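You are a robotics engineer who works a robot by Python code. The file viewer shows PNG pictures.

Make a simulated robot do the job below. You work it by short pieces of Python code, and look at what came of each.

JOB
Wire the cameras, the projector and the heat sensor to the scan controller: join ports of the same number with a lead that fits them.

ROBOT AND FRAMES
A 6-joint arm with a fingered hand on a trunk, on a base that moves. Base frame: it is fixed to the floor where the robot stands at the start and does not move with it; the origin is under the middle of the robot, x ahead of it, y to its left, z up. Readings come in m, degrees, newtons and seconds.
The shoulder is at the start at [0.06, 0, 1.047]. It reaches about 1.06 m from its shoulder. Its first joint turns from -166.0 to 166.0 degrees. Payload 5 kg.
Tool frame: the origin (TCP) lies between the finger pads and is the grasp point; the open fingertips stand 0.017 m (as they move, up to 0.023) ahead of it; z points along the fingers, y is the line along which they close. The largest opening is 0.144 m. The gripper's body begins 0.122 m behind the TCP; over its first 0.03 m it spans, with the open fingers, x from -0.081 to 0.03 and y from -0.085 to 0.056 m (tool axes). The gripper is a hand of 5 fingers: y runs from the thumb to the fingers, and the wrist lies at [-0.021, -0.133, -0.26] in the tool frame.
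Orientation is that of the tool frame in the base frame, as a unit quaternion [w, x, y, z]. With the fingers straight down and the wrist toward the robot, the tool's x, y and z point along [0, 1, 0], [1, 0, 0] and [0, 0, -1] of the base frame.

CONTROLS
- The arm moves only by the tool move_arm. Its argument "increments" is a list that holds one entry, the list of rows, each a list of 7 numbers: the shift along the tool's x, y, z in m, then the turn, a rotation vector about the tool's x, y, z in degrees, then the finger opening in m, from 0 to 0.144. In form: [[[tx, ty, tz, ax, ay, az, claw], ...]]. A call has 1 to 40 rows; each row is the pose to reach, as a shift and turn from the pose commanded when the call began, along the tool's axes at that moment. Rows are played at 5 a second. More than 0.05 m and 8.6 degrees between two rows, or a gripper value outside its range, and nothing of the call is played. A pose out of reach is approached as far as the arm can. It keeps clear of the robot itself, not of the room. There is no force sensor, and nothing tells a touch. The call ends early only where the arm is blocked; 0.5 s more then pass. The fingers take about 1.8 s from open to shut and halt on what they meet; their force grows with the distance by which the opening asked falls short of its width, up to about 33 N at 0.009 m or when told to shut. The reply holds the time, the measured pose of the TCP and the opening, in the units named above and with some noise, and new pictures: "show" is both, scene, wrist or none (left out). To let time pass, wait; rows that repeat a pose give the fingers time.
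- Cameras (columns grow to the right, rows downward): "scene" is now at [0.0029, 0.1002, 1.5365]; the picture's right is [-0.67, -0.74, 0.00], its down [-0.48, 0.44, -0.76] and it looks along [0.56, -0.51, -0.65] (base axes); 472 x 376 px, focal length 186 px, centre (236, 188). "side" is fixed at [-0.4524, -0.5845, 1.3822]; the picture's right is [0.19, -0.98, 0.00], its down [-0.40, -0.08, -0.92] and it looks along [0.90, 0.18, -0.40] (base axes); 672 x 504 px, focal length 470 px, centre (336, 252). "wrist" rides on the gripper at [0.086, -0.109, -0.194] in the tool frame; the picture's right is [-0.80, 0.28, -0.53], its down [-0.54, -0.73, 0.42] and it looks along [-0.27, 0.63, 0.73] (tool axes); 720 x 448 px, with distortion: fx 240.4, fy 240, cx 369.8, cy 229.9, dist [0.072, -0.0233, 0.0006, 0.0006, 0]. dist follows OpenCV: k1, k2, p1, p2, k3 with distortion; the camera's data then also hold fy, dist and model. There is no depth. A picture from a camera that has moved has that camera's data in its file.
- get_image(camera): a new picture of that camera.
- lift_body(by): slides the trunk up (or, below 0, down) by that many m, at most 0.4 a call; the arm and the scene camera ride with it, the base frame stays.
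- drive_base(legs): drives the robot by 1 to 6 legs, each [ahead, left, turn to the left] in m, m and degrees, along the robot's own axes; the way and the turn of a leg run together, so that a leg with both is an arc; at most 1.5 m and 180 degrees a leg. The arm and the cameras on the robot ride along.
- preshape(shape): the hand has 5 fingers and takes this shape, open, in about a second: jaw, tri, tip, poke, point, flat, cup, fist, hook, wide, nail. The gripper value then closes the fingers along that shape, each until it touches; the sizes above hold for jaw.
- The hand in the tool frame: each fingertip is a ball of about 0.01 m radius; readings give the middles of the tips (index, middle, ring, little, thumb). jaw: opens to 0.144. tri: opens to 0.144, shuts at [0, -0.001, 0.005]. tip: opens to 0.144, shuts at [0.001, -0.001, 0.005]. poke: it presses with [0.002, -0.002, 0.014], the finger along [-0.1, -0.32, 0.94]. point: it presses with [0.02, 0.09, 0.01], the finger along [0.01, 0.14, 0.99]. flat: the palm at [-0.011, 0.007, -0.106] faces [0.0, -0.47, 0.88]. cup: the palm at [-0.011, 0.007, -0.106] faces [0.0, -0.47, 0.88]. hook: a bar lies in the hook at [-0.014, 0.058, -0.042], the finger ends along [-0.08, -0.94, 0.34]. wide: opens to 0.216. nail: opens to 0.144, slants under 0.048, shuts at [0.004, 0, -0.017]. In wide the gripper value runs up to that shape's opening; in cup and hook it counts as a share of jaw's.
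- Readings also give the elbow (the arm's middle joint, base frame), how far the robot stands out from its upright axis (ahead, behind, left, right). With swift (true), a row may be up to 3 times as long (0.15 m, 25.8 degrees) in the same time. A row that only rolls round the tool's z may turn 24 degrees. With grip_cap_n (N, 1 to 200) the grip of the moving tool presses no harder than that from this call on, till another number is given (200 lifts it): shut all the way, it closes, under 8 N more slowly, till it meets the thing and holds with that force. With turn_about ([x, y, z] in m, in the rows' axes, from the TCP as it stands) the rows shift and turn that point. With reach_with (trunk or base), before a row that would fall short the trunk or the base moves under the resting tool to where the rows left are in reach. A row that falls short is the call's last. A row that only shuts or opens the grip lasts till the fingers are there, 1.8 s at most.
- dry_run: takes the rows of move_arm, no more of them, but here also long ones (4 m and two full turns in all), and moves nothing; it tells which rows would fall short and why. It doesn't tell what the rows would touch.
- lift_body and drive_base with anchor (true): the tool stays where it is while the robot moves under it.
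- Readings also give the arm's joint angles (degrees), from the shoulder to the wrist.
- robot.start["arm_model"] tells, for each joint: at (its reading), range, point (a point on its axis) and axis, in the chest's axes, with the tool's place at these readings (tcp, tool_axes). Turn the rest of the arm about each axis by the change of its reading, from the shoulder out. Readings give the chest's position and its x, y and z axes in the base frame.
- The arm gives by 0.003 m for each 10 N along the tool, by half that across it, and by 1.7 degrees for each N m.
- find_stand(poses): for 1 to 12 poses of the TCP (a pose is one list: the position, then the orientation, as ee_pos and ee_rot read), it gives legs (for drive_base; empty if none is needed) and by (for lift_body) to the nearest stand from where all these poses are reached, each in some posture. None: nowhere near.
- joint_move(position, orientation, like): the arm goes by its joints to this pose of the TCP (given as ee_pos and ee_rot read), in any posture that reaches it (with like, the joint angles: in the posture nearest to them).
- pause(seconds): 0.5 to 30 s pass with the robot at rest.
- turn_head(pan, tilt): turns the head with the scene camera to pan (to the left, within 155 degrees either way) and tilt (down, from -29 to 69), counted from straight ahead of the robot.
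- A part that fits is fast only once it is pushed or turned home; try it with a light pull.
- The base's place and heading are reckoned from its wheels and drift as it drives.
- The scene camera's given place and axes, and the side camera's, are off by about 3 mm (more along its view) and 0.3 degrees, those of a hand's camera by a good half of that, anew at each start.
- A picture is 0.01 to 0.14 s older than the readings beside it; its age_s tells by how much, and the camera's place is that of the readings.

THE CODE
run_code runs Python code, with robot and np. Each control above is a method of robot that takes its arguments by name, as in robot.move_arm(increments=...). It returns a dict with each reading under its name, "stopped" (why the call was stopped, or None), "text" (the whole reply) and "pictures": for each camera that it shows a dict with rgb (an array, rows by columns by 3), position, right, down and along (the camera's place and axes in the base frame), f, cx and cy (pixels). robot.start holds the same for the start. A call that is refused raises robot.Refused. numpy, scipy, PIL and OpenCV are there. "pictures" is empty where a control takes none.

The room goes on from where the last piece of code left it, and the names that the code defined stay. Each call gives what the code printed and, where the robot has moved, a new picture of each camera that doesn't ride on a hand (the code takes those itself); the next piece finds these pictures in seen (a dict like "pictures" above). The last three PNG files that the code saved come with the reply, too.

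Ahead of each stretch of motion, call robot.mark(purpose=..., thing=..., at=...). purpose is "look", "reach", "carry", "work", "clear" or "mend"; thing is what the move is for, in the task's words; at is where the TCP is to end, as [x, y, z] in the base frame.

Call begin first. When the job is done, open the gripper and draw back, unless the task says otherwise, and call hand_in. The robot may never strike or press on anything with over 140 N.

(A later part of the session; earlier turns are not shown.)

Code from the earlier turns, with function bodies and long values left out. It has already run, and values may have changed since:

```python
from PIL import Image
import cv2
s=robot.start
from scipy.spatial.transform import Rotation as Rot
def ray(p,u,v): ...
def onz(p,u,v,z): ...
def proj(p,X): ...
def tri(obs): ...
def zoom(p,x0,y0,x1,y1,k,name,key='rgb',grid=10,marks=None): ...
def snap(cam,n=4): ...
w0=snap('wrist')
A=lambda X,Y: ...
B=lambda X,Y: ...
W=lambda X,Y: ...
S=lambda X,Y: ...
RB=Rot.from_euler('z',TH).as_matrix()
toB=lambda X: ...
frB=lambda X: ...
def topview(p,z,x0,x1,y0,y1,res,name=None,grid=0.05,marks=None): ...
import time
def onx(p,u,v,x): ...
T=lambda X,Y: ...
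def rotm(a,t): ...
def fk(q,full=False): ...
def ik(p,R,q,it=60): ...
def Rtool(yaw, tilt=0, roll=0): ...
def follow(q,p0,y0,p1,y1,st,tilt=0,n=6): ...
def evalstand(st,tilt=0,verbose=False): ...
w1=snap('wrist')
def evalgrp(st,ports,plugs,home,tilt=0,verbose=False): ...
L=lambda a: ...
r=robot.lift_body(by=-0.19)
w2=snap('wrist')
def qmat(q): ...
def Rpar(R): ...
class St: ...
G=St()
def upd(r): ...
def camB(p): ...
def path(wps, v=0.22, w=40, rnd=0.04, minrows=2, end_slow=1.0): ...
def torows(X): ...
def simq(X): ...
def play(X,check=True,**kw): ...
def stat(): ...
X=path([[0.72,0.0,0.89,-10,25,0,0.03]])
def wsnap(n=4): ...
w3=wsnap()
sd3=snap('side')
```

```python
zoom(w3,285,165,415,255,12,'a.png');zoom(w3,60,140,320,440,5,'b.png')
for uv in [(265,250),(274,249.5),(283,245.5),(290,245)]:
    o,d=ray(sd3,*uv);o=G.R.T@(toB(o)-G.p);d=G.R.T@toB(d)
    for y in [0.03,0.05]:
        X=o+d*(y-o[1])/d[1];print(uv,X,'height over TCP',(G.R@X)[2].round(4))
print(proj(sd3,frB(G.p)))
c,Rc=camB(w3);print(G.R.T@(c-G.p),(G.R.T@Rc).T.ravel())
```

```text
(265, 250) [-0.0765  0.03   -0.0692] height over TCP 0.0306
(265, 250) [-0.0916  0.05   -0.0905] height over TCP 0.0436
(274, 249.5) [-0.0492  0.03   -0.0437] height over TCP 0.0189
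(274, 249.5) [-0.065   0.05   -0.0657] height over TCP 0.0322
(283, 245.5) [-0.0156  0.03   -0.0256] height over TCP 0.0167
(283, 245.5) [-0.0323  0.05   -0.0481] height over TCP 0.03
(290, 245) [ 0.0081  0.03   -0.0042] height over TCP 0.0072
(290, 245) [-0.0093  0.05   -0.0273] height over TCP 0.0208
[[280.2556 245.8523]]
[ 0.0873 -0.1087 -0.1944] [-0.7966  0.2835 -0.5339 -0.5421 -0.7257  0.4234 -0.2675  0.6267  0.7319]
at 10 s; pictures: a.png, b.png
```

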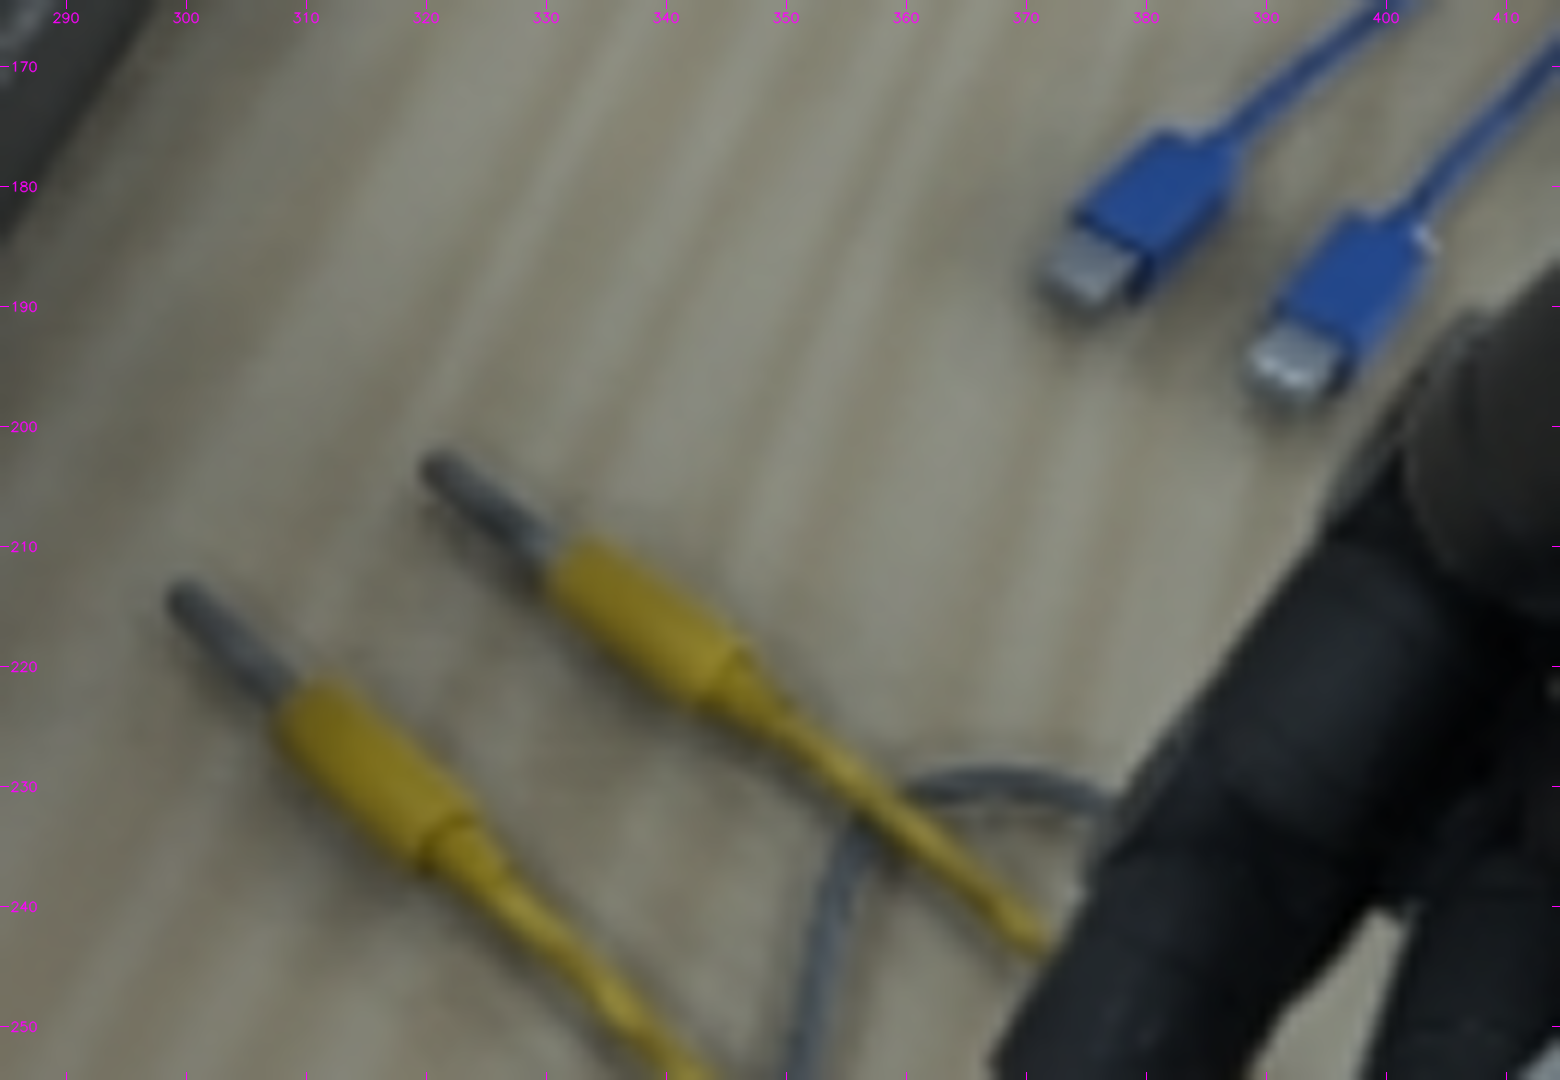

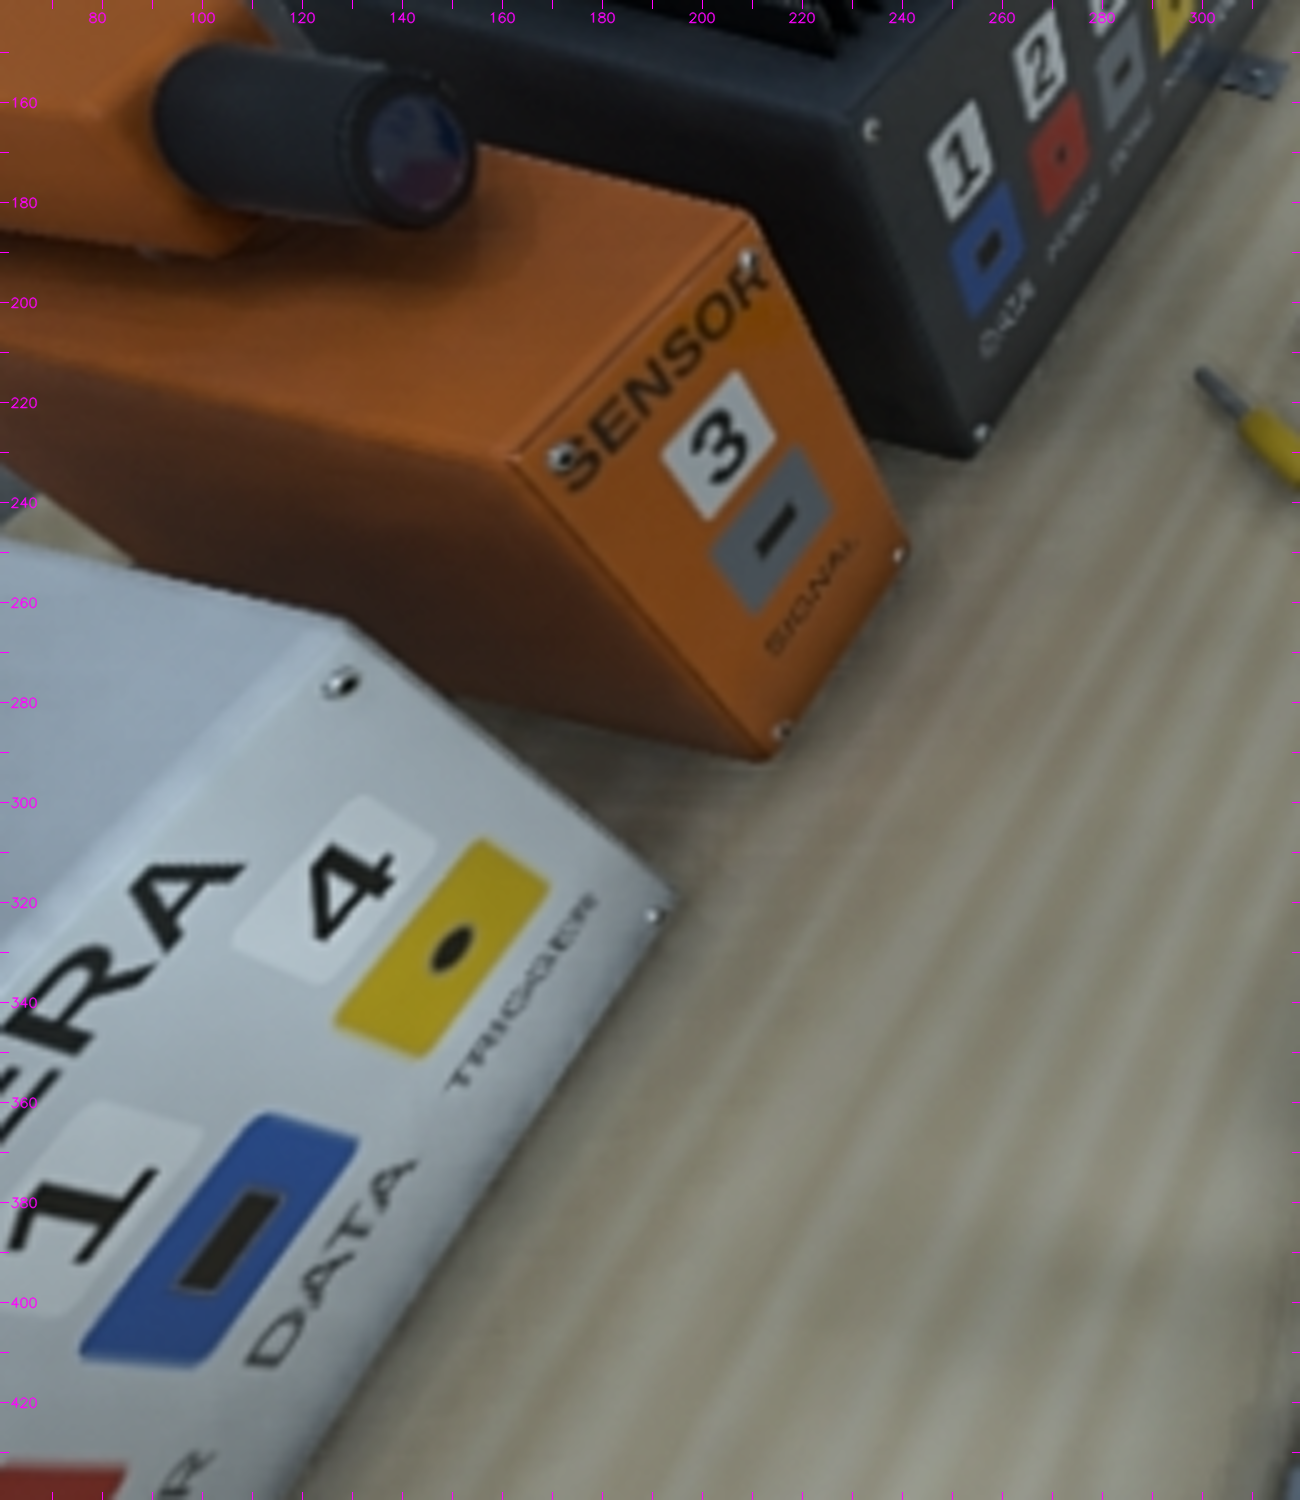

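```python
def onzB(p,u,v,z): return toB(onz(p,u,v,z))
Z=lambda X,Y:(285+X/12-.5,165+Y/12-.5)
for a in [Z(178,593),Z(303,708),Z(447,843),Z(433,462),Z(575,563),Z(725,682)]: print(onzB(w3,*a,0.7715))
robot.mark(purpose='reach',thing='yellow lead, first plug',at=L(frB([0.82,-0.114,0.779])))
r=robot.preshape(shape='tip');upd(r);G.copen=0.144;stat()
```

```text
[ 0.858  -0.1418  0.7715]
[ 0.8353 -0.1278  0.7715]
[ 0.81   -0.1121  0.7715]
[ 0.8338 -0.1773  0.7715]
[ 0.8088 -0.1651  0.7715]
[ 0.7826 -0.1505  0.7715]
t 10.7 p [ 0.7276 -0.001   0.8703] par [-5.03 24.91 -0.01] err mm [-2.4 -1.   0.3] [-0.03 -0.09 -0.01] open 0.1363 tips [-0.0002  0.0788  0.0051  0.0008 -0.0821  0.003 ] chest z 0.8588
at 11 s; pictures: scene, side
```

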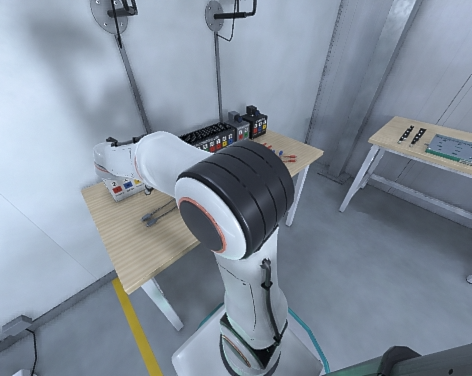

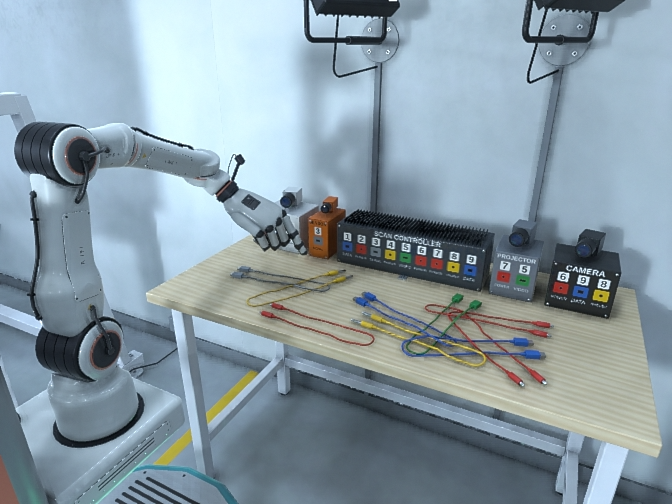

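```python
PIN=np.array([0.0005,-0.001,0.005])
def tcp_for(pt,yaw,tilt=25,roll=0,loc=None):
    return np.array(pt)-Rtool(yaw,tilt,roll)@(PIN if loc is None else loc)
def rebase():
    G.cp=G.p.copy();G.cpar=G.par.copy()
G.cp=np.array([0.7277,-0.0011,0.8703]);G.cpar=np.array([-5.08,24.9,0.0])
p=tcp_for([0.820,-0.1183,0.802],-31.7)
play(path([[*(p+[-0.015,0.02,0.025]),-28,25,0,0.035],[*p,-31.7,25,0,0.026]],v=0.16));stat()
w4=wsnap();zoom(w4,0,0,720,448,2,'w.png',grid=20);zoom(w4,310,230,420,340,9,'a.png')
c,Rc=camB(w4);print(G.R.T@(c-G.p),(G.R.T@Rc).T.ravel())
```

```text
t 15.4 p [ 0.819  -0.1175  0.8033] par [-31.8   24.82   0.08] err mm [ 1.7  0.3 -3. ] [-0.1  -0.18  0.08] open 0.0265 tips [ 0.0011  0.0195  0.005   0.0003 -0.0237  0.004 ] chest z 0.858
[ 0.0861 -0.1074 -0.1956] [-0.7964  0.2832 -0.5344 -0.5424 -0.7252  0.4241 -0.2675  0.6276  0.7311]
at 15 s; pictures: scene, side, w.png, a.png
```

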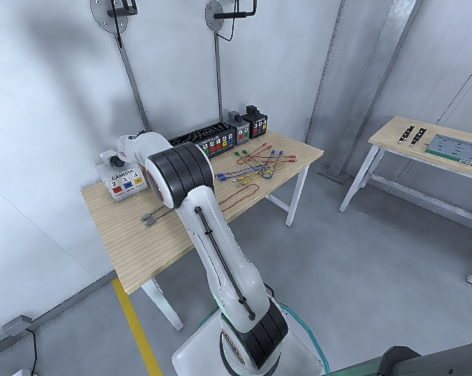

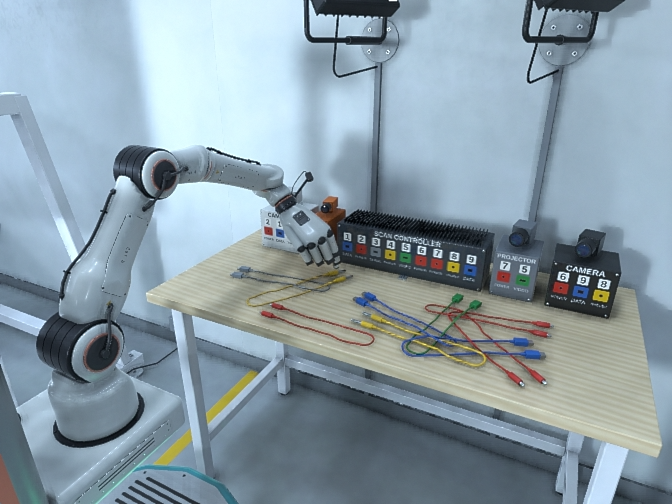

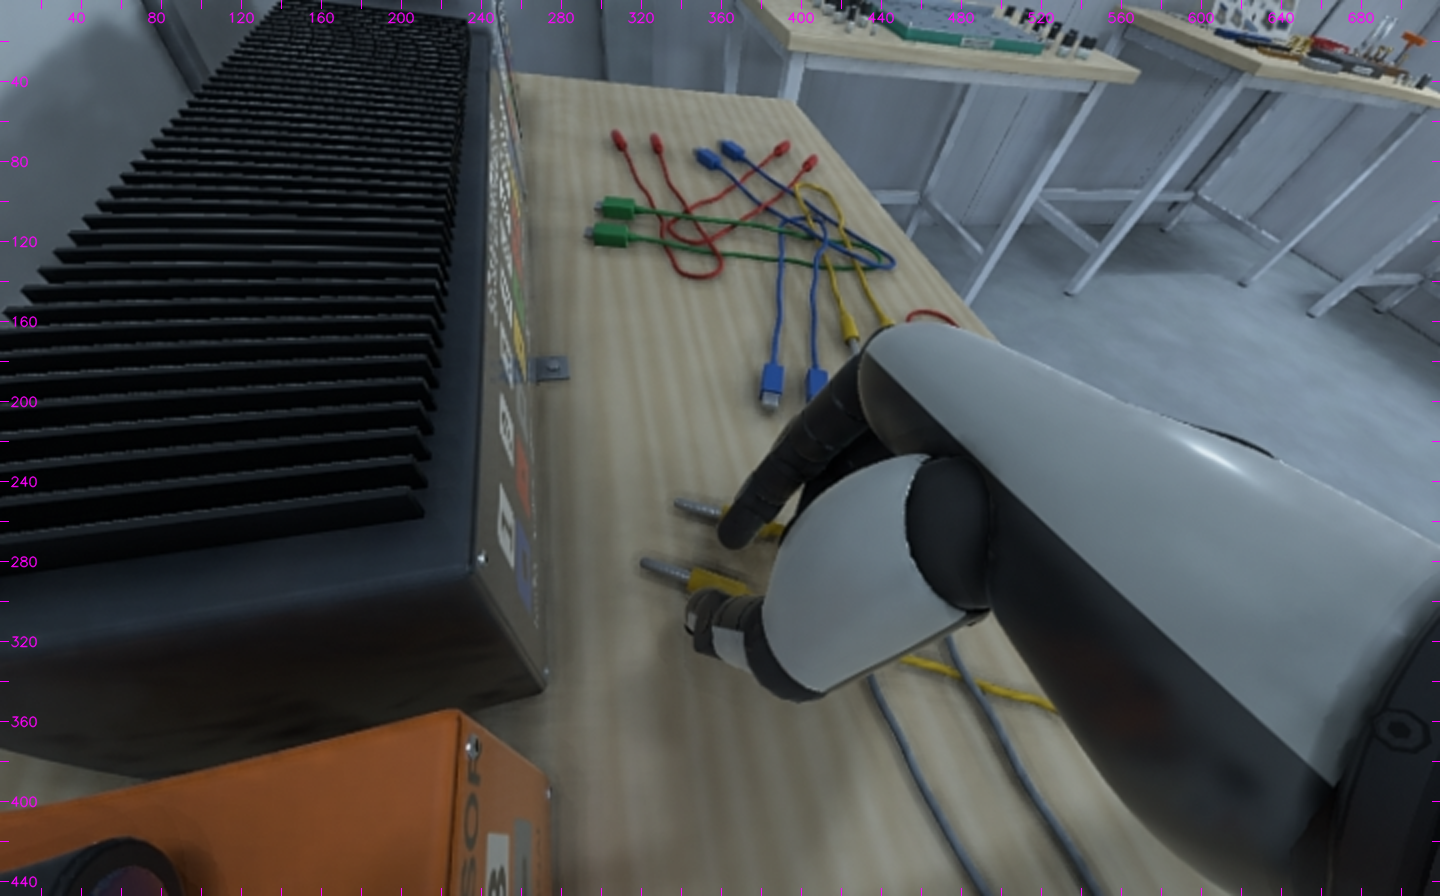

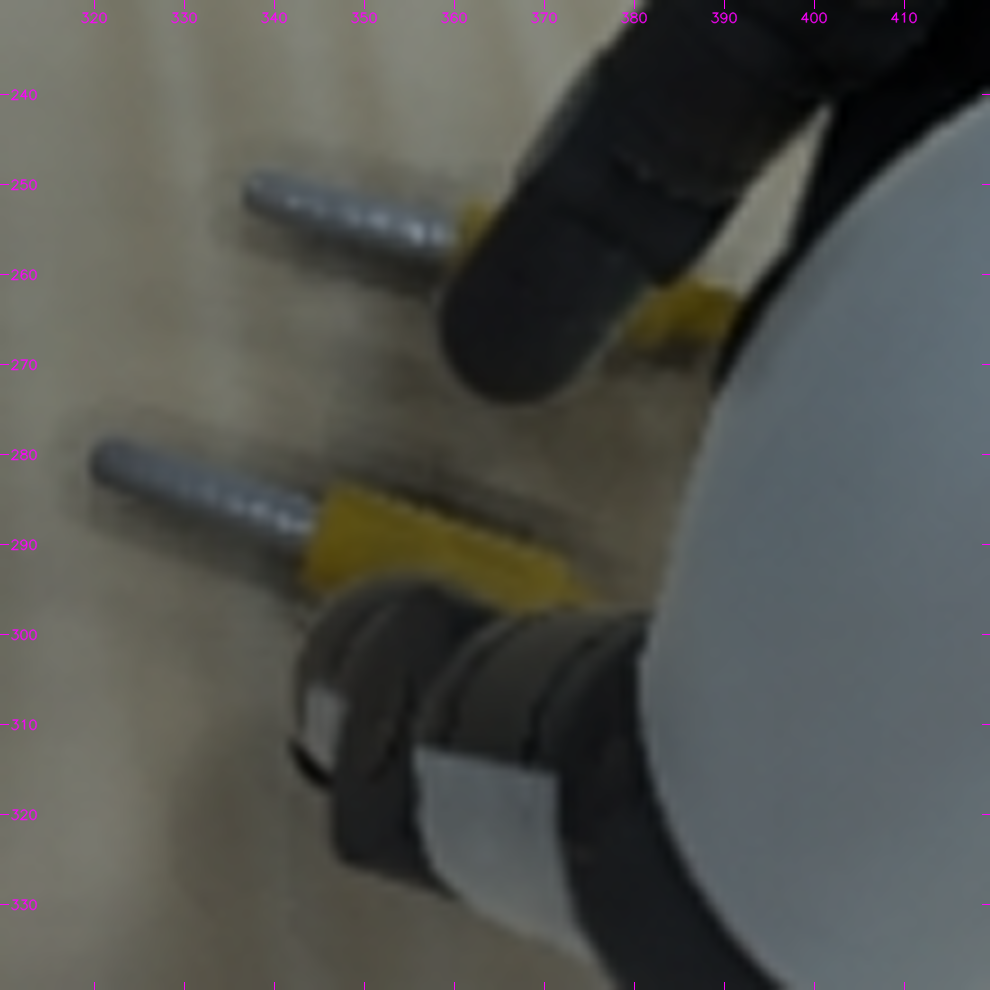

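```python
from scipy.ndimage import gaussian_filter, binary_dilation, map_coordinates
HE=np.zeros(6)   # hand-eye correction in camera axes: shift (m), turn (rad)
def cam(p,he=None):
    c,Rc=camB(p)
    U,_,Vt=np.linalg.svd(Rc);Rc=U@Vt
    h=(HE if he is None else he) if 'dist' in p else p.get('corr',np.zeros(6))
    return c+Rc@h[:3],Rc@Rot.from_rotvec(h[3:]).as_matrix()
def dist_(p,x,y):
    if 'dist' in p:
        k1,k2,p1,p2,k3=p['dist'];r2=x*x+y*y;g=1+k1*r2+k2*r2**2
        x,y=x*g+2*p1*x*y+p2*(r2+2*x*x),y*g+p1*(r2+2*y*y)+2*p2*x*y
    return np.stack([p['cx']-.5+p['f']*x,p['cy']-.5+p.get('fy',p['f'])*y],-1)
def undist(p,uv):
    uv=np.array(uv,float);xd=(uv[...,0]-p['cx']+.5)/p['f'];yd=(uv[...,1]-p['cy']+.5)/p.get('fy',p['f']);x,y=xd.copy(),yd.copy()
    if 'dist' in p:
        k1,k2,p1,p2,k3=p['dist']
        for i in range(12):
            r2=x*x+y*y;g=1+k1*r2+k2*r2**2
            x,y=(xd-2*p1*x*y-p2*(r2+2*x*x))/g,(yd-p1*(r2+2*y*y)-2*p2*x*y)/g
    return np.stack([x,y,np.ones_like(x)],-1)
def pj(p,X,he=None):
    c,Rc=cam(p,he);Y=(np.array(X,float)-c)@Rc
    return dist_(p,Y[...,0]/Y[...,2],Y[...,1]/Y[...,2])
def bk(p,uv,val,ax=2):
    c,Rc=cam(p);d=undist(p,uv)@Rc.T
    return c+d*((val-c[ax])/d[...,ax])[...,None]
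def Rplug(yaw,pitch=0,roll=0): return Rot.from_euler('ZYX',[yaw,-pitch,roll],degrees=True).as_matrix()  # pitch>0: nose up
def cast(o,D,prims):
    n=len(D);best=np.full(n,np.inf);lab=np.zeros(n,int);N=np.zeros((n,3));Ds=np.where(np.abs(D)<1e-9,1e-9,D)
    for pr in prims:
        l,kind,x0,x1,a,b=pr
        t0=(x0-o[0])/Ds[:,0];t1=(x1-o[0])/Ds[:,0];ti=np.minimum(t0,t1);to=np.maximum(t0,t1)
        nn=np.zeros((n,3));nn[:,0]=-np.sign(Ds[:,0])
        if kind=='c':
            A_=D[:,1]**2+D[:,2]**2;B_=o[1]*D[:,1]+o[2]*D[:,2];C_=o[1]**2+o[2]**2-a*a;dd=B_*B_-A_*C_;sq=np.sqrt(np.maximum(dd,0))
            u0=np.where(dd>0,(-B_-sq)/A_,np.inf);u1=(-B_+sq)/A_;m=(u0>ti)&(dd>0)
            nn[m]=np.stack([0*u0[m],(o[1]+u0[m]*D[m,1])/a,(o[2]+u0[m]*D[m,2])/a],1);ti=np.maximum(ti,u0);to=np.minimum(to,u1)
        else:
            for k,h in ((1,a),(2,b)):
                t0=(-h-o[k])/Ds[:,k];t1=(h-o[k])/Ds[:,k];u0=np.minimum(t0,t1);m=u0>ti
                nn[m]=0;nn[m,k]=-np.sign(Ds[m,k]);ti=np.maximum(ti,u0);to=np.minimum(to,np.maximum(t0,t1))
        m=(ti<to)&(ti<best);best[m]=ti[m];lab[m]=l;N[m]=nn[m]
    return lab,N,best
# dims: pin length, pin half width, pin half height, body length, body half width, body half height (m)
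DIM={'y':[0.026,0.0032,0.0032,0.030,0.00625,0.00625],'r':[0.0095,0.00275,0.00275,0.03,0.006,0.006],'b':[0.012,0.006,0.0035,0.03,0.009,0.007],'g':[0.01,0.007,0.0023,0.03,0.011,0.007],'s':[0.007,0.0075,0.0025,0.03,0.011,0.007]}
def prims(k,d=None):
    d=DIM[k] if d is None else d;t='c' if k in 'yr' else 'b'
    return [(1,t,-d[3],0,d[4],d[5]),(2,t,0,d[0],d[1],d[2]),(3,'c',-d[3]-0.009,-d[3],0.0036,0),(3,'c',-d[3]-0.02,-d[3],0.0023,0)]
def outline(k,d=None):
    out=[]
    for l,kind,x0,x1,a,b in prims(k,d)[:2]:
        if kind=='c':
            t=np.linspace(0,2*np.pi,25);out.append(np.array([[x,a*np.cos(u),a*np.sin(u)] for x in (x0,x1) for u in t]))
        else: out.append(np.array([[x,y,z] for x in (x0,x1) for y in (-a,a) for z in (-b,b)]))
    return out
class View:
    def __init__(S_,p,k,pose,mask=None,pad=5,ss=3,xmin=None,sig=0.75):
        S_.p=p;S_.ss=ss;S_.sig=sig;R=Rplug(*pose[3:6]);pts=np.vstack(outline(k))
        if xmin is not None: pts[:,0]=np.maximum(pts[:,0],xmin)
        uv=pj(p,pts@R.T+pose[:3]);H,W=p['rgb'].shape[:2]
        x0,y0=np.maximum(np.floor(uv.min(0)-pad-2),0).astype(int);x1,y1=np.minimum(np.ceil(uv.max(0)+pad+3),[W,H]).astype(int);S_.box=(x0,y0,x1,y1)
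        S_.h,S_.w=y1-y0,x1-x0
        U,V=np.meshgrid(x0-.5+(np.arange(S_.w*ss)+.5)/ss,y0-.5+(np.arange(S_.h*ss)+.5)/ss)
        rs=np.random.RandomState(0);U=U+(rs.rand(*U.shape)-.5)/ss;V=V+(rs.rand(*U.shape)-.5)/ss
        S_.D=undist(p,np.stack([U,V],-1)).reshape(-1,3)
        S_.im=p['rgb'][y0:y1,x0:x1].astype(float)
        m=np.zeros((S_.h,S_.w),np.uint8);cv2.fillConvexPoly(m,cv2.convexHull((uv-[x0,y0]).round().astype(np.int32)),1)
        m=binary_dilation(m,iterations=pad)
        if mask is not None: m&=~mask[y0:y1,x0:x1]
        S_.m=m
        im=S_.im;ch=im/(im.sum(2,keepdims=True)+1e-6)
        wd=(np.abs(ch[...,0]-0.36)<0.035)&(np.abs(ch[...,2]-0.295)<0.04)&(im.sum(2)>150)
        if wd.sum()<20: wv=np.array([0.355,0.35,0.295])
        else: wv=np.median(ch[wd],0)
        wv/=np.linalg.norm(wv);e1=np.cross(wv,[0,1,0.]);e1/=np.linalg.norm(e1);e2=np.cross(wv,e1)
        S_.E=np.stack([e1,e2,wv],1);S_.y=(im@S_.E)[m]*[1,1,0.15]
        yy,xx=np.nonzero(m);xx=xx/S_.w-.5;yy=yy/S_.h-.5;S_.bg=np.stack([xx*0+1,xx,yy],1)
        S_.wt=np.ones(len(xx))
    def res(S_,k,pose,d=None):
        c,Rc=cam(S_.p);R=Rplug(*pose[3:6]);lab,N,_=cast(R.T@(c-pose[:3]),S_.D@(R.T@Rc).T,prims(k,d))
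        F=[]
        for l in (1,2):
            a=(lab==l)*1.;F+=[a,a*N[:,0],a*N[:,1],a*N[:,2]]
        F.append((lab==3)*1.)
        F=np.stack(F,1).astype(np.float32).reshape(S_.h,S_.ss,S_.w,S_.ss,-1).mean((1,3));F=gaussian_filter(F,(S_.sig,S_.sig,0))[S_.m]
        al=F[:,0]+F[:,4]+F[:,8];A_=np.hstack([F,S_.bg*(1-al)[:,None]])*S_.wt[:,None];y=S_.y*S_.wt[:,None]
        reg=np.array([1e-3,1,1,1,1e-3,3,3,3,1e-3,1e-3,1,1])*0.3
        co=np.linalg.solve(A_.T@A_+np.diag(reg),A_.T@y);S_.co=co
        return np.r_[(A_@co-y).ravel(),(np.sqrt(reg)[:,None]*co).ravel()]
    def reweight(S_,k,pose,d=None):
        S_.wt=np.ones(len(S_.y));r=S_.res(k,pose,d)[:3*len(S_.y)].reshape(-1,3);e=np.linalg.norm(r,axis=1);S_.rms=np.sqrt((e**2).mean())
        S_.wt=1/np.sqrt(1+(e/max(2.0*S_.rms,3))**2)
def gn(f,x,st,it=10,pre=None):
    x=np.array(x,float);st=np.array(st,float)
    for i in range(it):
        if pre: pre(x)
        r0=f(x);J=np.stack([(f(x+np.eye(len(x))[j]*st[j])-f(x-np.eye(len(x))[j]*st[j]))/2 for j in range(len(x))],1)
        H=J.T@J;dx=-np.linalg.solve(H+1e-6*np.trace(H)/len(x)*np.eye(len(x)),J.T@r0);dx/=max(1,np.abs(dx).max()/5)
        cs=[(np.sum(f(x+a*dx*st)**2),a) for a in (0.5,1,1.7)];cb,a=min(cs)
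        if cb>np.sum(r0**2) and i>1: break
        x=x+a*dx*st
        if np.abs(a*dx).max()<0.04: break
    return x,np.sqrt(np.diag(np.linalg.pinv(H))*np.mean(r0**2)*8)*st
def overlay(p,k,pose,d=None,kk=8,half=(36,26),mask=None,extra=None,cen=None):
    R=Rplug(*pose[3:6]);c=pj(p,pose[:3]+R@[-0.004,0,0]) if cen is None else cen
    x0=int(max(c[0]-half[0],0));y0=int(max(c[1]-half[1],0))
    z=zoom(p,x0,y0,x0+2*half[0],y0+2*half[1],kk,None,grid=0)
    g=min(2.2,200/np.percentile(z,99));z=np.ascontiguousarray(np.clip(z*g,0,255).astype(np.uint8))
    for o in outline(k,d):
        uv=((pj(p,o@R.T+pose[:3])-[x0,y0]+.5)*kk*16).astype(np.int32)
        cv2.polylines(z,[cv2.convexHull(uv)],True,(255,0,255),1,cv2.LINE_AA,4)
    if extra is not None:
        for e in extra: cv2.polylines(z,[((pj(p,e)-[x0,y0]+.5)*kk*16).astype(np.int32)],True,(0,255,255),1,cv2.LINE_AA,4)
    if mask is not None:
        mm=cv2.resize(mask[y0:y0+2*half[1],x0:x0+2*half[0]].astype(np.uint8),None,fx=kk,fy=kk,interpolation=cv2.INTER_NEAREST)
        cv2.drawContours(z,cv2.findContours(mm,cv2.RETR_LIST,cv2.CHAIN_APPROX_SIMPLE)[0],-1,(0,160,0),1)
    o=np.zeros((2*half[1]*kk,2*half[0]*kk,3),np.uint8);o[:z.shape[0],:z.shape[1]]=z
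    return o
def save(ims,name='a.png'): Image.fromarray(np.hstack(ims)).save(name)
def handmask(p,th=0.5):
    im=p['rgb'].astype(float);V=im.max(2);sat=(V-im.min(2))/(V+8)
    ref=np.percentile(V[240:320,300:345],70)
    dark=(V<th*ref)&(sat<0.33)
    m=np.zeros(V.shape,np.uint8);cv2.fillPoly(m,[np.array([[379,300],[386,272],[398,248],[420,228],[430,165],[470,158],[720,250],[720,448],[600,448],[500,315],[400,355],[376,335]])],1)
    reg=np.zeros(V.shape,bool);reg[170:380,335:440]=True
    dark=cv2.morphologyEx((dark&reg).astype(np.uint8),cv2.MORPH_OPEN,np.ones((3,3)))
    n,lb=cv2.connectedComponents(dark|m);keep=lb==lb[330,420]
    keep=cv2.morphologyEx(keep.astype(np.uint8),cv2.MORPH_CLOSE,np.ones((3,3)))
    from scipy.ndimage import binary_fill_holes
    keep[304:345,342:400]=1
    return binary_dilation(keep,iterations=1)
pose=np.array([0.8353,-0.1278,0.7715,-31.7,0,0])
m4=handmask(w4)
V=[View(w3,'y',pose),View(w4,'y',pose,m4)]
def unp(x): return np.r_[x[:5],0],[x[5],x[6],x[6],x[7],x[8],x[8]]
t0=time.time()
x,sg=gn(lambda x:np.concatenate([v.res('y',*unp(x)) for v in V]),[*pose[:5],0.026,0.0032,0.03,0.00625],[4e-4]*3+[1,1]+[4e-4,2e-4,4e-4,2e-4],15,lambda x:[v.reweight('y',*unp(x)) for v in V])
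print(x,sg,[v.rms for v in V],time.time()-t0)
save([overlay(w3,'y',*unp(x)),overlay(w4,'y',*unp(x),mask=m4)])
```

```text
[  0.8329  -0.129    0.7676 -32.0285  -1.6257   0.0278   0.0045   0.03     0.0074] [0.0001 0.0001 0.0002 0.3838 0.724  0.0003 0.0001 0.0002 0.0001] [np.float64(4.099381764781361), np.float64(4.784100334360925)] 5.691796541213989
at 15 s; pictures: a.png
```

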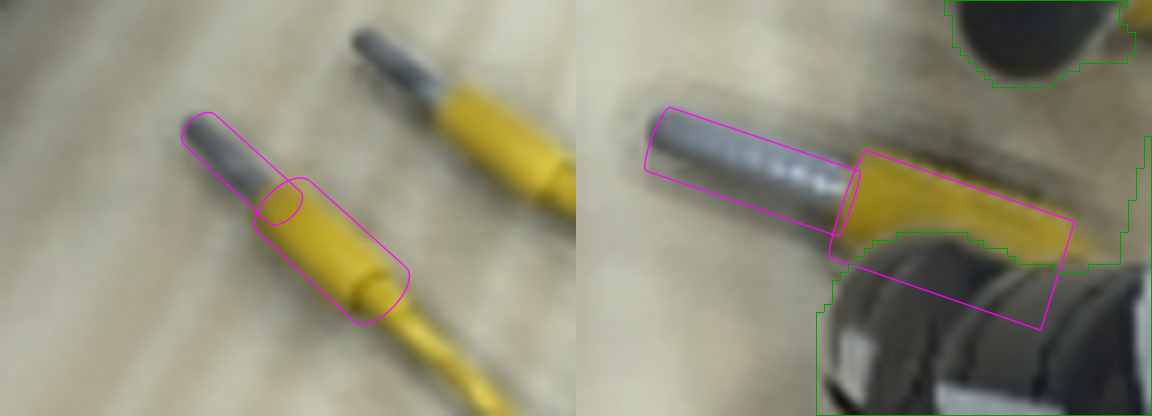

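```python
def chans(p,x0,y0,x1,y1,k=8):
    im=p['rgb'][y0:y1,x0:x1].astype(np.float32);Y=im@np.array([.299,.587,.114],np.float32);out=[]
    for c in [Y,im[...,2]-Y,(im[...,2]-Y)/(Y+5)]:
        c=(c-c.min())/(c.max()-c.min())*255;out.append(cv2.resize(c,None,fx=k,fy=k,interpolation=cv2.INTER_NEAREST).astype(np.uint8))
    return np.hstack(out)
Image.fromarray(np.vstack([chans(w3,292,200,352,245),chans(w4,314,265,374,305)])).save('a.png')
print(w4['rgb'][274:298,330]);print(w4['rgb'][277:297,348])
```

```text
[[111 110  96]
 [108 107  95]
 [102 100  89]
 [ 99  98  87]
 [ 96  95  84]
 [ 90  89  81]
 [ 85  88  84]
 [ 80  85  87]
 [ 76  84  90]
 [ 76  84  91]
 [ 76  83  88]
 [ 63  68  70]
 [ 53  56  55]
 [ 51  52  48]
 [ 52  53  46]
 [ 60  60  52]
 [ 66  65  57]
 [ 69  68  60]
 [ 80  78  69]
 [ 88  87  77]
 [ 91  90  78]
 [ 94  92  80]
 [ 96  93  82]
 [ 95  93  82]]
[[84 84 74]
 [79 78 70]
 [74 74 66]
 [72 72 64]
 [66 66 58]
 [59 58 46]
 [67 64 44]
 [79 72 38]
 [82 73 24]
 [90 78 21]
 [91 79 19]
 [91 79 19]
 [89 77 18]
 [86 74 16]
 [85 72 16]
 [82 70 16]
 [77 66 19]
 [74 65 31]
 [69 64 44]
 [55 54 44]]
at 15 s; pictures: a.png
```

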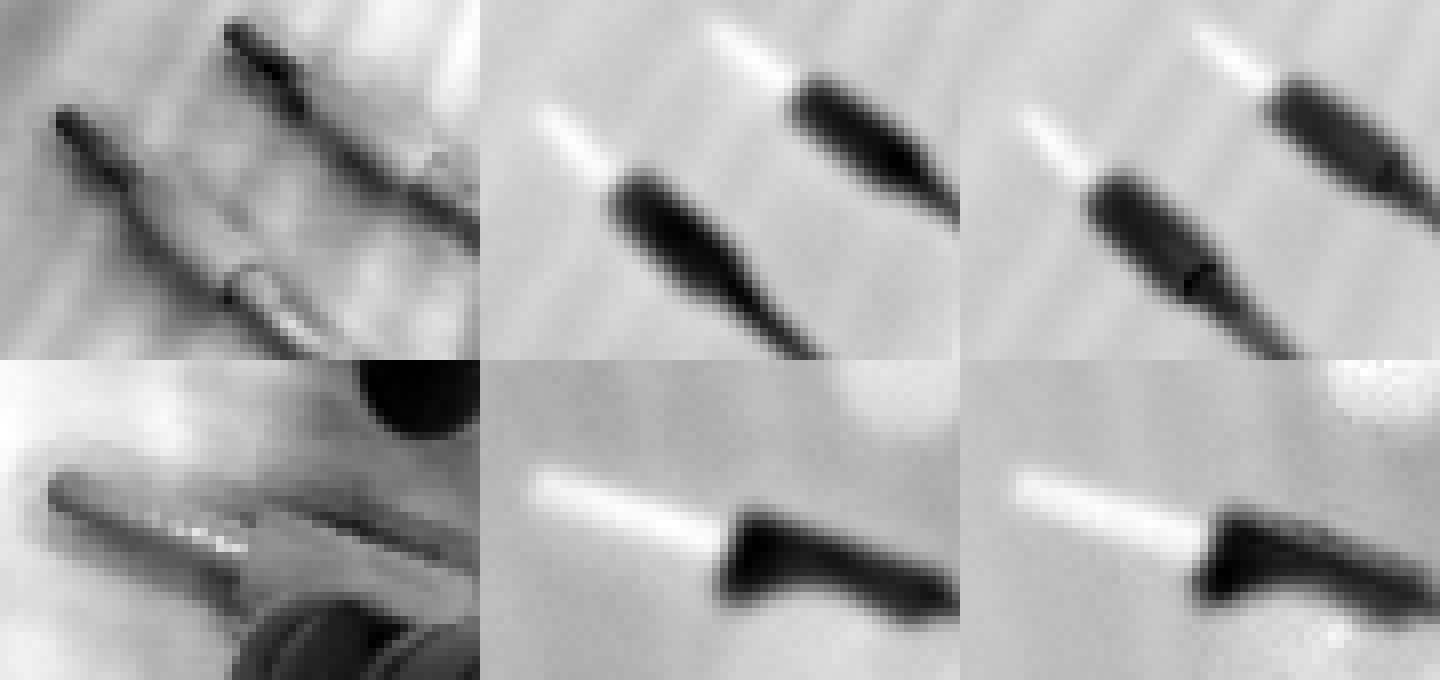

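```python
class View:
    def __init__(S_,p,k,pose,mask=None,pad=4,ss=3,xmin=None,sig=None):
        S_.p=p;S_.ss=ss;S_.sig=SIG if sig is None else sig;R=Rplug(*pose[3:6]);pts=np.vstack(outline(k))
        if xmin is not None: pts[:,0]=np.maximum(pts[:,0],xmin)
        uv=pj(p,pts@R.T+pose[:3]);H,W=p['rgb'].shape[:2]
        x0,y0=np.maximum(np.floor(uv.min(0)-pad-3),0).astype(int);x1,y1=np.minimum(np.ceil(uv.max(0)+pad+4),[W,H]).astype(int);S_.box=(x0,y0,x1,y1)
        S_.h,S_.w=y1-y0,x1-x0
        U,V=np.meshgrid(x0-.5+(np.arange(S_.w*ss)+.5)/ss,y0-.5+(np.arange(S_.h*ss)+.5)/ss)
        rs=np.random.RandomState(0);U=U+(rs.rand(*U.shape)-.5)/ss;V=V+(rs.rand(*U.shape)-.5)/ss
        S_.D=undist(p,np.stack([U,V],-1)).reshape(-1,3)
        im=p['rgb'][y0:y1,x0:x1].astype(float);Y=im@[.299,.587,.114]
        m=np.zeros((S_.h,S_.w),np.uint8);cv2.fillConvexPoly(m,cv2.convexHull((uv-[x0,y0]).round().astype(np.int32)),1)
        m=binary_dilation(m,iterations=pad)
        if mask is not None: m&=~mask[y0:y1,x0:x1]
        S_.m=m;S_.Y=np.minimum(Y,np.percentile(Y[m],93))/np.median(Y[m])
        S_.y=np.stack([im[...,0]-Y,im[...,2]-Y],-1)[m];S_.wt=np.ones(m.sum())
    def res(S_,k,pose,d=None):
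        c,Rc=cam(S_.p);R=Rplug(*pose[3:6]);lab,N,_=cast(R.T@(c-pose[:3]),S_.D@(R.T@Rc).T,prims(k,d))
        F=np.stack([(lab==1)|(lab==3),lab==2,lab==0],1).astype(np.float32).reshape(S_.h,S_.ss,S_.w,S_.ss,-1).mean((1,3))
        F=gaussian_filter(F*S_.Y[...,None],(S_.sig,S_.sig,0))[S_.m]
        A_=F*S_.wt[:,None];y=S_.y*S_.wt[:,None]
        co=np.linalg.solve(A_.T@A_+1e-3*np.eye(3),A_.T@y);S_.co=co
        return (A_@co-y).ravel()
    def reweight(S_,k,pose,d=None):
        S_.wt=np.ones(len(S_.y));r=S_.res(k,pose,d).reshape(-1,2);e=np.linalg.norm(r,axis=1);S_.rms=round(float(np.sqrt((e**2).mean())),2)
        S_.wt=1/np.sqrt(1+(e/max(2.0*np.median(e),1.5))**2)
for SIG in [0.9,1.1,1.3]:
    V=[View(w3,'y',pose),View(w4,'y',pose,m4)]
    x,sg=gn(lambda x:np.concatenate([v.res('y',*unp(x)) for v in V]),[*pose[:5],0.026,0.0032,0.03,0.00625],[4e-4]*3+[1,1]+[4e-4,2e-4,4e-4,2e-4],15,lambda x:[v.reweight('y',*unp(x)) for v in V])
    print(SIG,x,[v.rms for v in V])
save([overlay(w3,'y',*unp(x)),overlay(w4,'y',*unp(x),mask=m4)])
```

```text
0.9 [  0.8325  -0.1289   0.7689 -36.0963  -4.4056   0.0291   0.0033   0.0286   0.0071] [5.83, 5.96]
1.1 [  0.8324  -0.1288   0.7691 -35.8623  -3.9757   0.0293   0.0031   0.0285   0.007 ] [5.73, 5.69]
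1.3 [  0.8324  -0.1286   0.7695 -36.0815  -4.6232   0.0296   0.0031   0.0286   0.0069] [5.62, 5.6]
at 15 s; pictures: a.png
```

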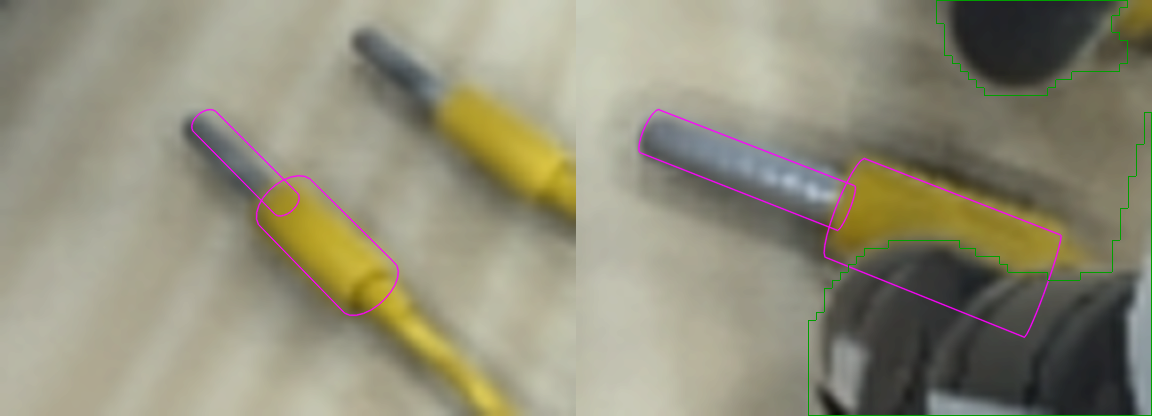

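```python
print(w4['position'],w4['along'])
for i in range(5):
    time.sleep(0.1);g=robot.get_image(camera='wrist');p=g['pictures']['wrist'];print(p['position'],p['along'],p['age_s'],g['taken'],np.abs(p['rgb'].astype(float)-w4['rgb']).mean())
print(robot.dry_run(increments=[[[0,0,0,0,0,0,0.026]]]).keys())
SIG=1.2
for w,m in [(w3,None),(w4,m4)]:
    v=View(w,'y',pose,m)
    un=lambda x:(np.array([x[0],x[1],0.770,x[2],0,0]),[x[3],x[4],x[4],x[5],x[6],x[6]])
    x,sg=gn(lambda x:v.res('y',*un(x)),[0.834,-0.128,-32,0.026,0.0032,0.03,0.00625],[4e-4,4e-4,1,4e-4,2e-4,4e-4,2e-4],15,lambda x:v.reweight('y',*un(x)))
    print(x,v.rms)
```

```text
[ 0.8328 -0.2602  1.0171] [-0.419  -0.4701 -0.7768]
[ 0.8328 -0.2602  1.0171] [-0.419  -0.4701 -0.7768] 0.045  0.6570095486111112
[ 0.8328 -0.2602  1.0171] [-0.419  -0.4701 -0.7768] 0.045  0.930026455026455
[ 0.8328 -0.2602  1.0171] [-0.419  -0.4701 -0.7768] 0.045  0.6474464699074074
[ 0.8328 -0.2602  1.0171] [-0.419  -0.4701 -0.7768] 0.045  1.8975828786375661
[ 0.8328 -0.2602  1.0171] [-0.419  -0.4701 -0.7768] 0.045  5.326601769179894
dict_keys(['stopped', 'text', 'every row is in reach', 'fingertips at the last pose, as now bent (base frame)', 'pictures'])
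[  0.8334  -0.1272 -31.3756   0.0285   0.0028   0.0286   0.0061] 1.89
[  0.8325  -0.1297 -31.8677   0.028    0.0027   0.0302   0.0064] 4.43
at 15 s; pictures: scene, side
```

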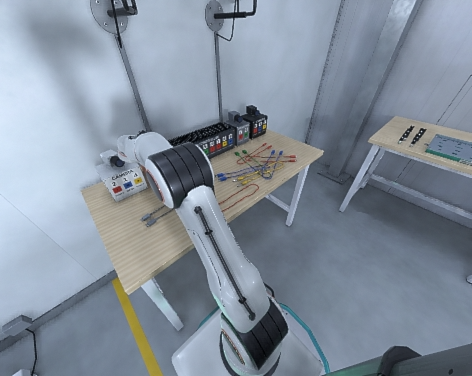

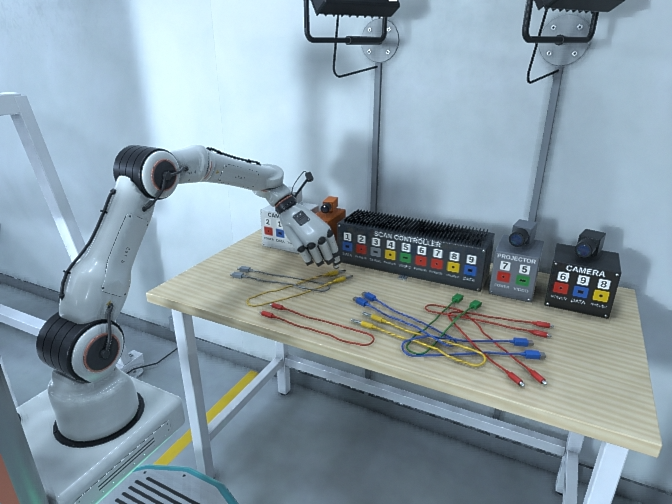

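```python
for w in (s['pictures']['wrist'],w0,w1): print(w['position'],w['right'],w['down'],w['along'])
print(G.r['text'])
def fkB(r):
    Rch=RB.T@np.array(r['chest axes']).T;c=toB(r['chest position']);p,R=fk(np.array(r['joint angles']));return c+Rch@p,Rpar(Rch@R)
print(fkB(G.r),G.p,G.par)
for a in G.log: print(a)
```

```text
[0.361  0.3104 1.2854] [ 0.283  -0.7962  0.5347] [-0.7269 -0.5417 -0.4221] [ 0.6257 -0.2691 -0.7321]
[0.361  0.3104 1.2854] [ 0.283  -0.7962  0.5347] [-0.7269 -0.5417 -0.4221] [ 0.6257 -0.2691 -0.7321]
[0.361  0.3104 1.2856] [ 0.2821 -0.7959  0.5357] [-0.7273 -0.5415 -0.4217] [ 0.6256 -0.2706 -0.7316]
t: 15.4
ee_pos: [0.7564, -0.3354, 0.8033]
ee_rot: [0.086, 0.894, -0.394, 0.197]
opening: 0.0265
shape: tip
fingertips: [[0.0011, 0.0195, 0.005], [-0.0118, -0.005, -0.0676], [-0.0346, -0.0103, -0.0792], [-0.0517, -0.0115, -0.0878], [0.0003, -0.0237, 0.004]]
joint angles: [1.8, 30.3, 0.0, 80.9, -71.7, 89.6, 116.6]
elbow: [0.3888, -0.0294, 1.1446]
joints allow a turn about the tool's z of: [110.0, -100.0]
trunk travel left (down, up): [-0.266, 0.324]
robot x, y, heading: [0.1302, 0.0495, -16.0]
stands out: [0.786, 0.319, 0.319, 0.319]
chest position: [0.1306, 0.0506, 0.858]
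chest axes: [[0.9612, -0.2759, -0.0014], [0.2759, 0.9612, -0.0002], [0.0014, -0.0002, 1.0]]
head pan, tilt: [-42.3, 40.7]
(array([ 0.8191, -0.1194,  0.8035]), array([-31.9169,  24.7424,   0.1578])) [ 0.819  -0.1175  0.8033] [-31.8005  24.8169   0.0841]
(9.8, array([0.73, 0.  , 0.87]), array([-5., 25.,  0.]), array([ 0.7277, -0.0012,  0.8704]), array([-5.1423, 24.9041,  0.0096]))
(15.4, array([ 0.8173, -0.1178,  0.8063]), array([-31.7,  25. ,   0. ]), array([ 0.819 , -0.1175,  0.8033]), array([-31.8005,  24.8169,   0.0841]))
at 15 s; pictures: none, as the robot has not moved
```

```python
for i in range(3):
    r=robot.pause(seconds=0.5);upd(r);p=wsnap(2);c,Rc=camB(p)
    v=View(p,'y',pose,m4);un=lambda x:(np.array([x[0],x[1],0.770,x[2],0,0]),[0.028,0.003,0.003,0.03,0.00625,0.00625])
    x,sg=gn(lambda x:v.res('y',*un(x)),[0.833,-0.129,-32],[4e-4,4e-4,1],8,lambda x:v.reweight('y',*un(x)))
    print(G.p,G.par.round(2),c,Rc[:,2],x,pj(p,np.r_[x[:2],0.77]),G.tips.ravel(),G.open)
print(camB(w4)[0],camB(w4)[1][:,2],pj(w4,[0.8325,-0.1297,0.77]))
```

```text
[ 0.8198 -0.1186  0.8038] [-31.8   24.82   0.08] [ 0.8721 -0.0248  1.0175] [-0.2747 -0.5664 -0.777 ] [  0.8325  -0.1297 -31.813 ] [345.0758 288.8066] [ 0.0012  0.0218  0.0057 -0.0003 -0.0238  0.005 ] 0.0224
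[ 0.8197 -0.1185  0.8038] [-31.8   24.82   0.08] [ 0.8721 -0.0248  1.0174] [-0.2746 -0.5665 -0.777 ] [  0.8326  -0.1297 -31.8492] [345.0797 288.7835] [ 0.0012  0.0218  0.0057 -0.0003 -0.0238  0.005 ] 0.0224
[ 0.8197 -0.1185  0.8038] [-31.8   24.82   0.08] [ 0.8721 -0.0248  1.0175] [-0.2746 -0.5665 -0.777 ] [  0.8326  -0.1298 -31.8483] [345.0802 288.7896] [ 0.0012  0.0218  0.0057 -0.0003 -0.0238  0.005 ] 0.0224
[ 0.8722 -0.0244  1.0171] [-0.2757 -0.5662 -0.7768] [344.9056 288.309 ]
at 17 s; pictures: scene, side
```

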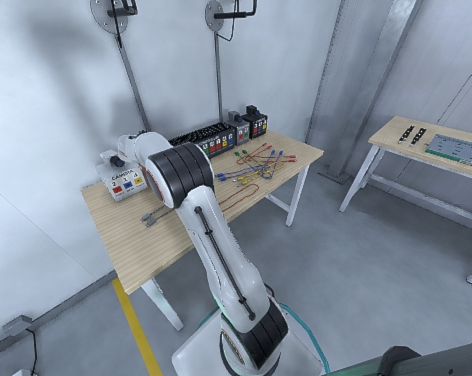

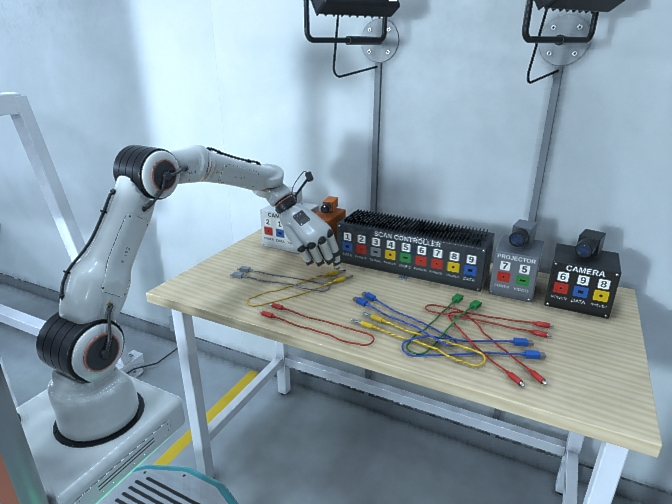

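```python
w5=G.pics[-1]
def top(p,z,x0,x1,y0,y1,res,grid=0.05,marks=None,gain=True):
    xs=np.arange(x1,x0,-res);ys=np.arange(y1,y0,-res);XX,YY=np.meshgrid(xs,ys,indexing='ij')
    P=np.stack([XX,YY,np.full(XX.shape,z)],-1);uv=pj(p,P).astype(np.float32)
    c,Rc=cam(p);Yc=(P-c)@Rc;bad=(Yc[...,2]<0.05)|(np.linalg.norm(Yc[...,:2],axis=-1)>1.75*Yc[...,2]);uv[bad]=-10
    im=cv2.remap(p['rgb'],uv[...,0],uv[...,1],cv2.INTER_CUBIC)
    if gain: im=np.clip(im*min(2,215/np.percentile(im,98)),0,255).astype(np.uint8)
    if grid:
        for x in np.arange(np.ceil(x0/grid)*grid,x1,grid):
            r=int(round((x1-x)/res));cv2.putText(im,'%.2f'%x,(2,r+4),0,0.4,(255,0,255),1,cv2.LINE_AA)
            for y in np.arange(np.ceil(y0/grid)*grid,y1,grid):
                cv2.drawMarker(im,(int(round((y1-y)/res)),r),(255,0,255),cv2.MARKER_CROSS,4,1)
        for y in np.arange(np.ceil(y0/grid)*grid,y1,grid):
            c=int(round((y1-y)/res));cv2.putText(im,'%.2f'%y,(c-18,12),0,0.4,(255,0,255),1,cv2.LINE_AA)
    if marks is not None:
        for m in marks: cv2.drawMarker(im,(int(round((y1-m[1])/res)),int(round((x1-m[0])/res))),(0,255,255),cv2.MARKER_CROSS,9,1)
    return im
Image.fromarray(np.vstack([top(p,0.769,0.58,0.93,-0.75,0.16,0.0007) for p in (w3,w5)])).save('a.png')
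```

```text
at 17 s; pictures: a.png
```

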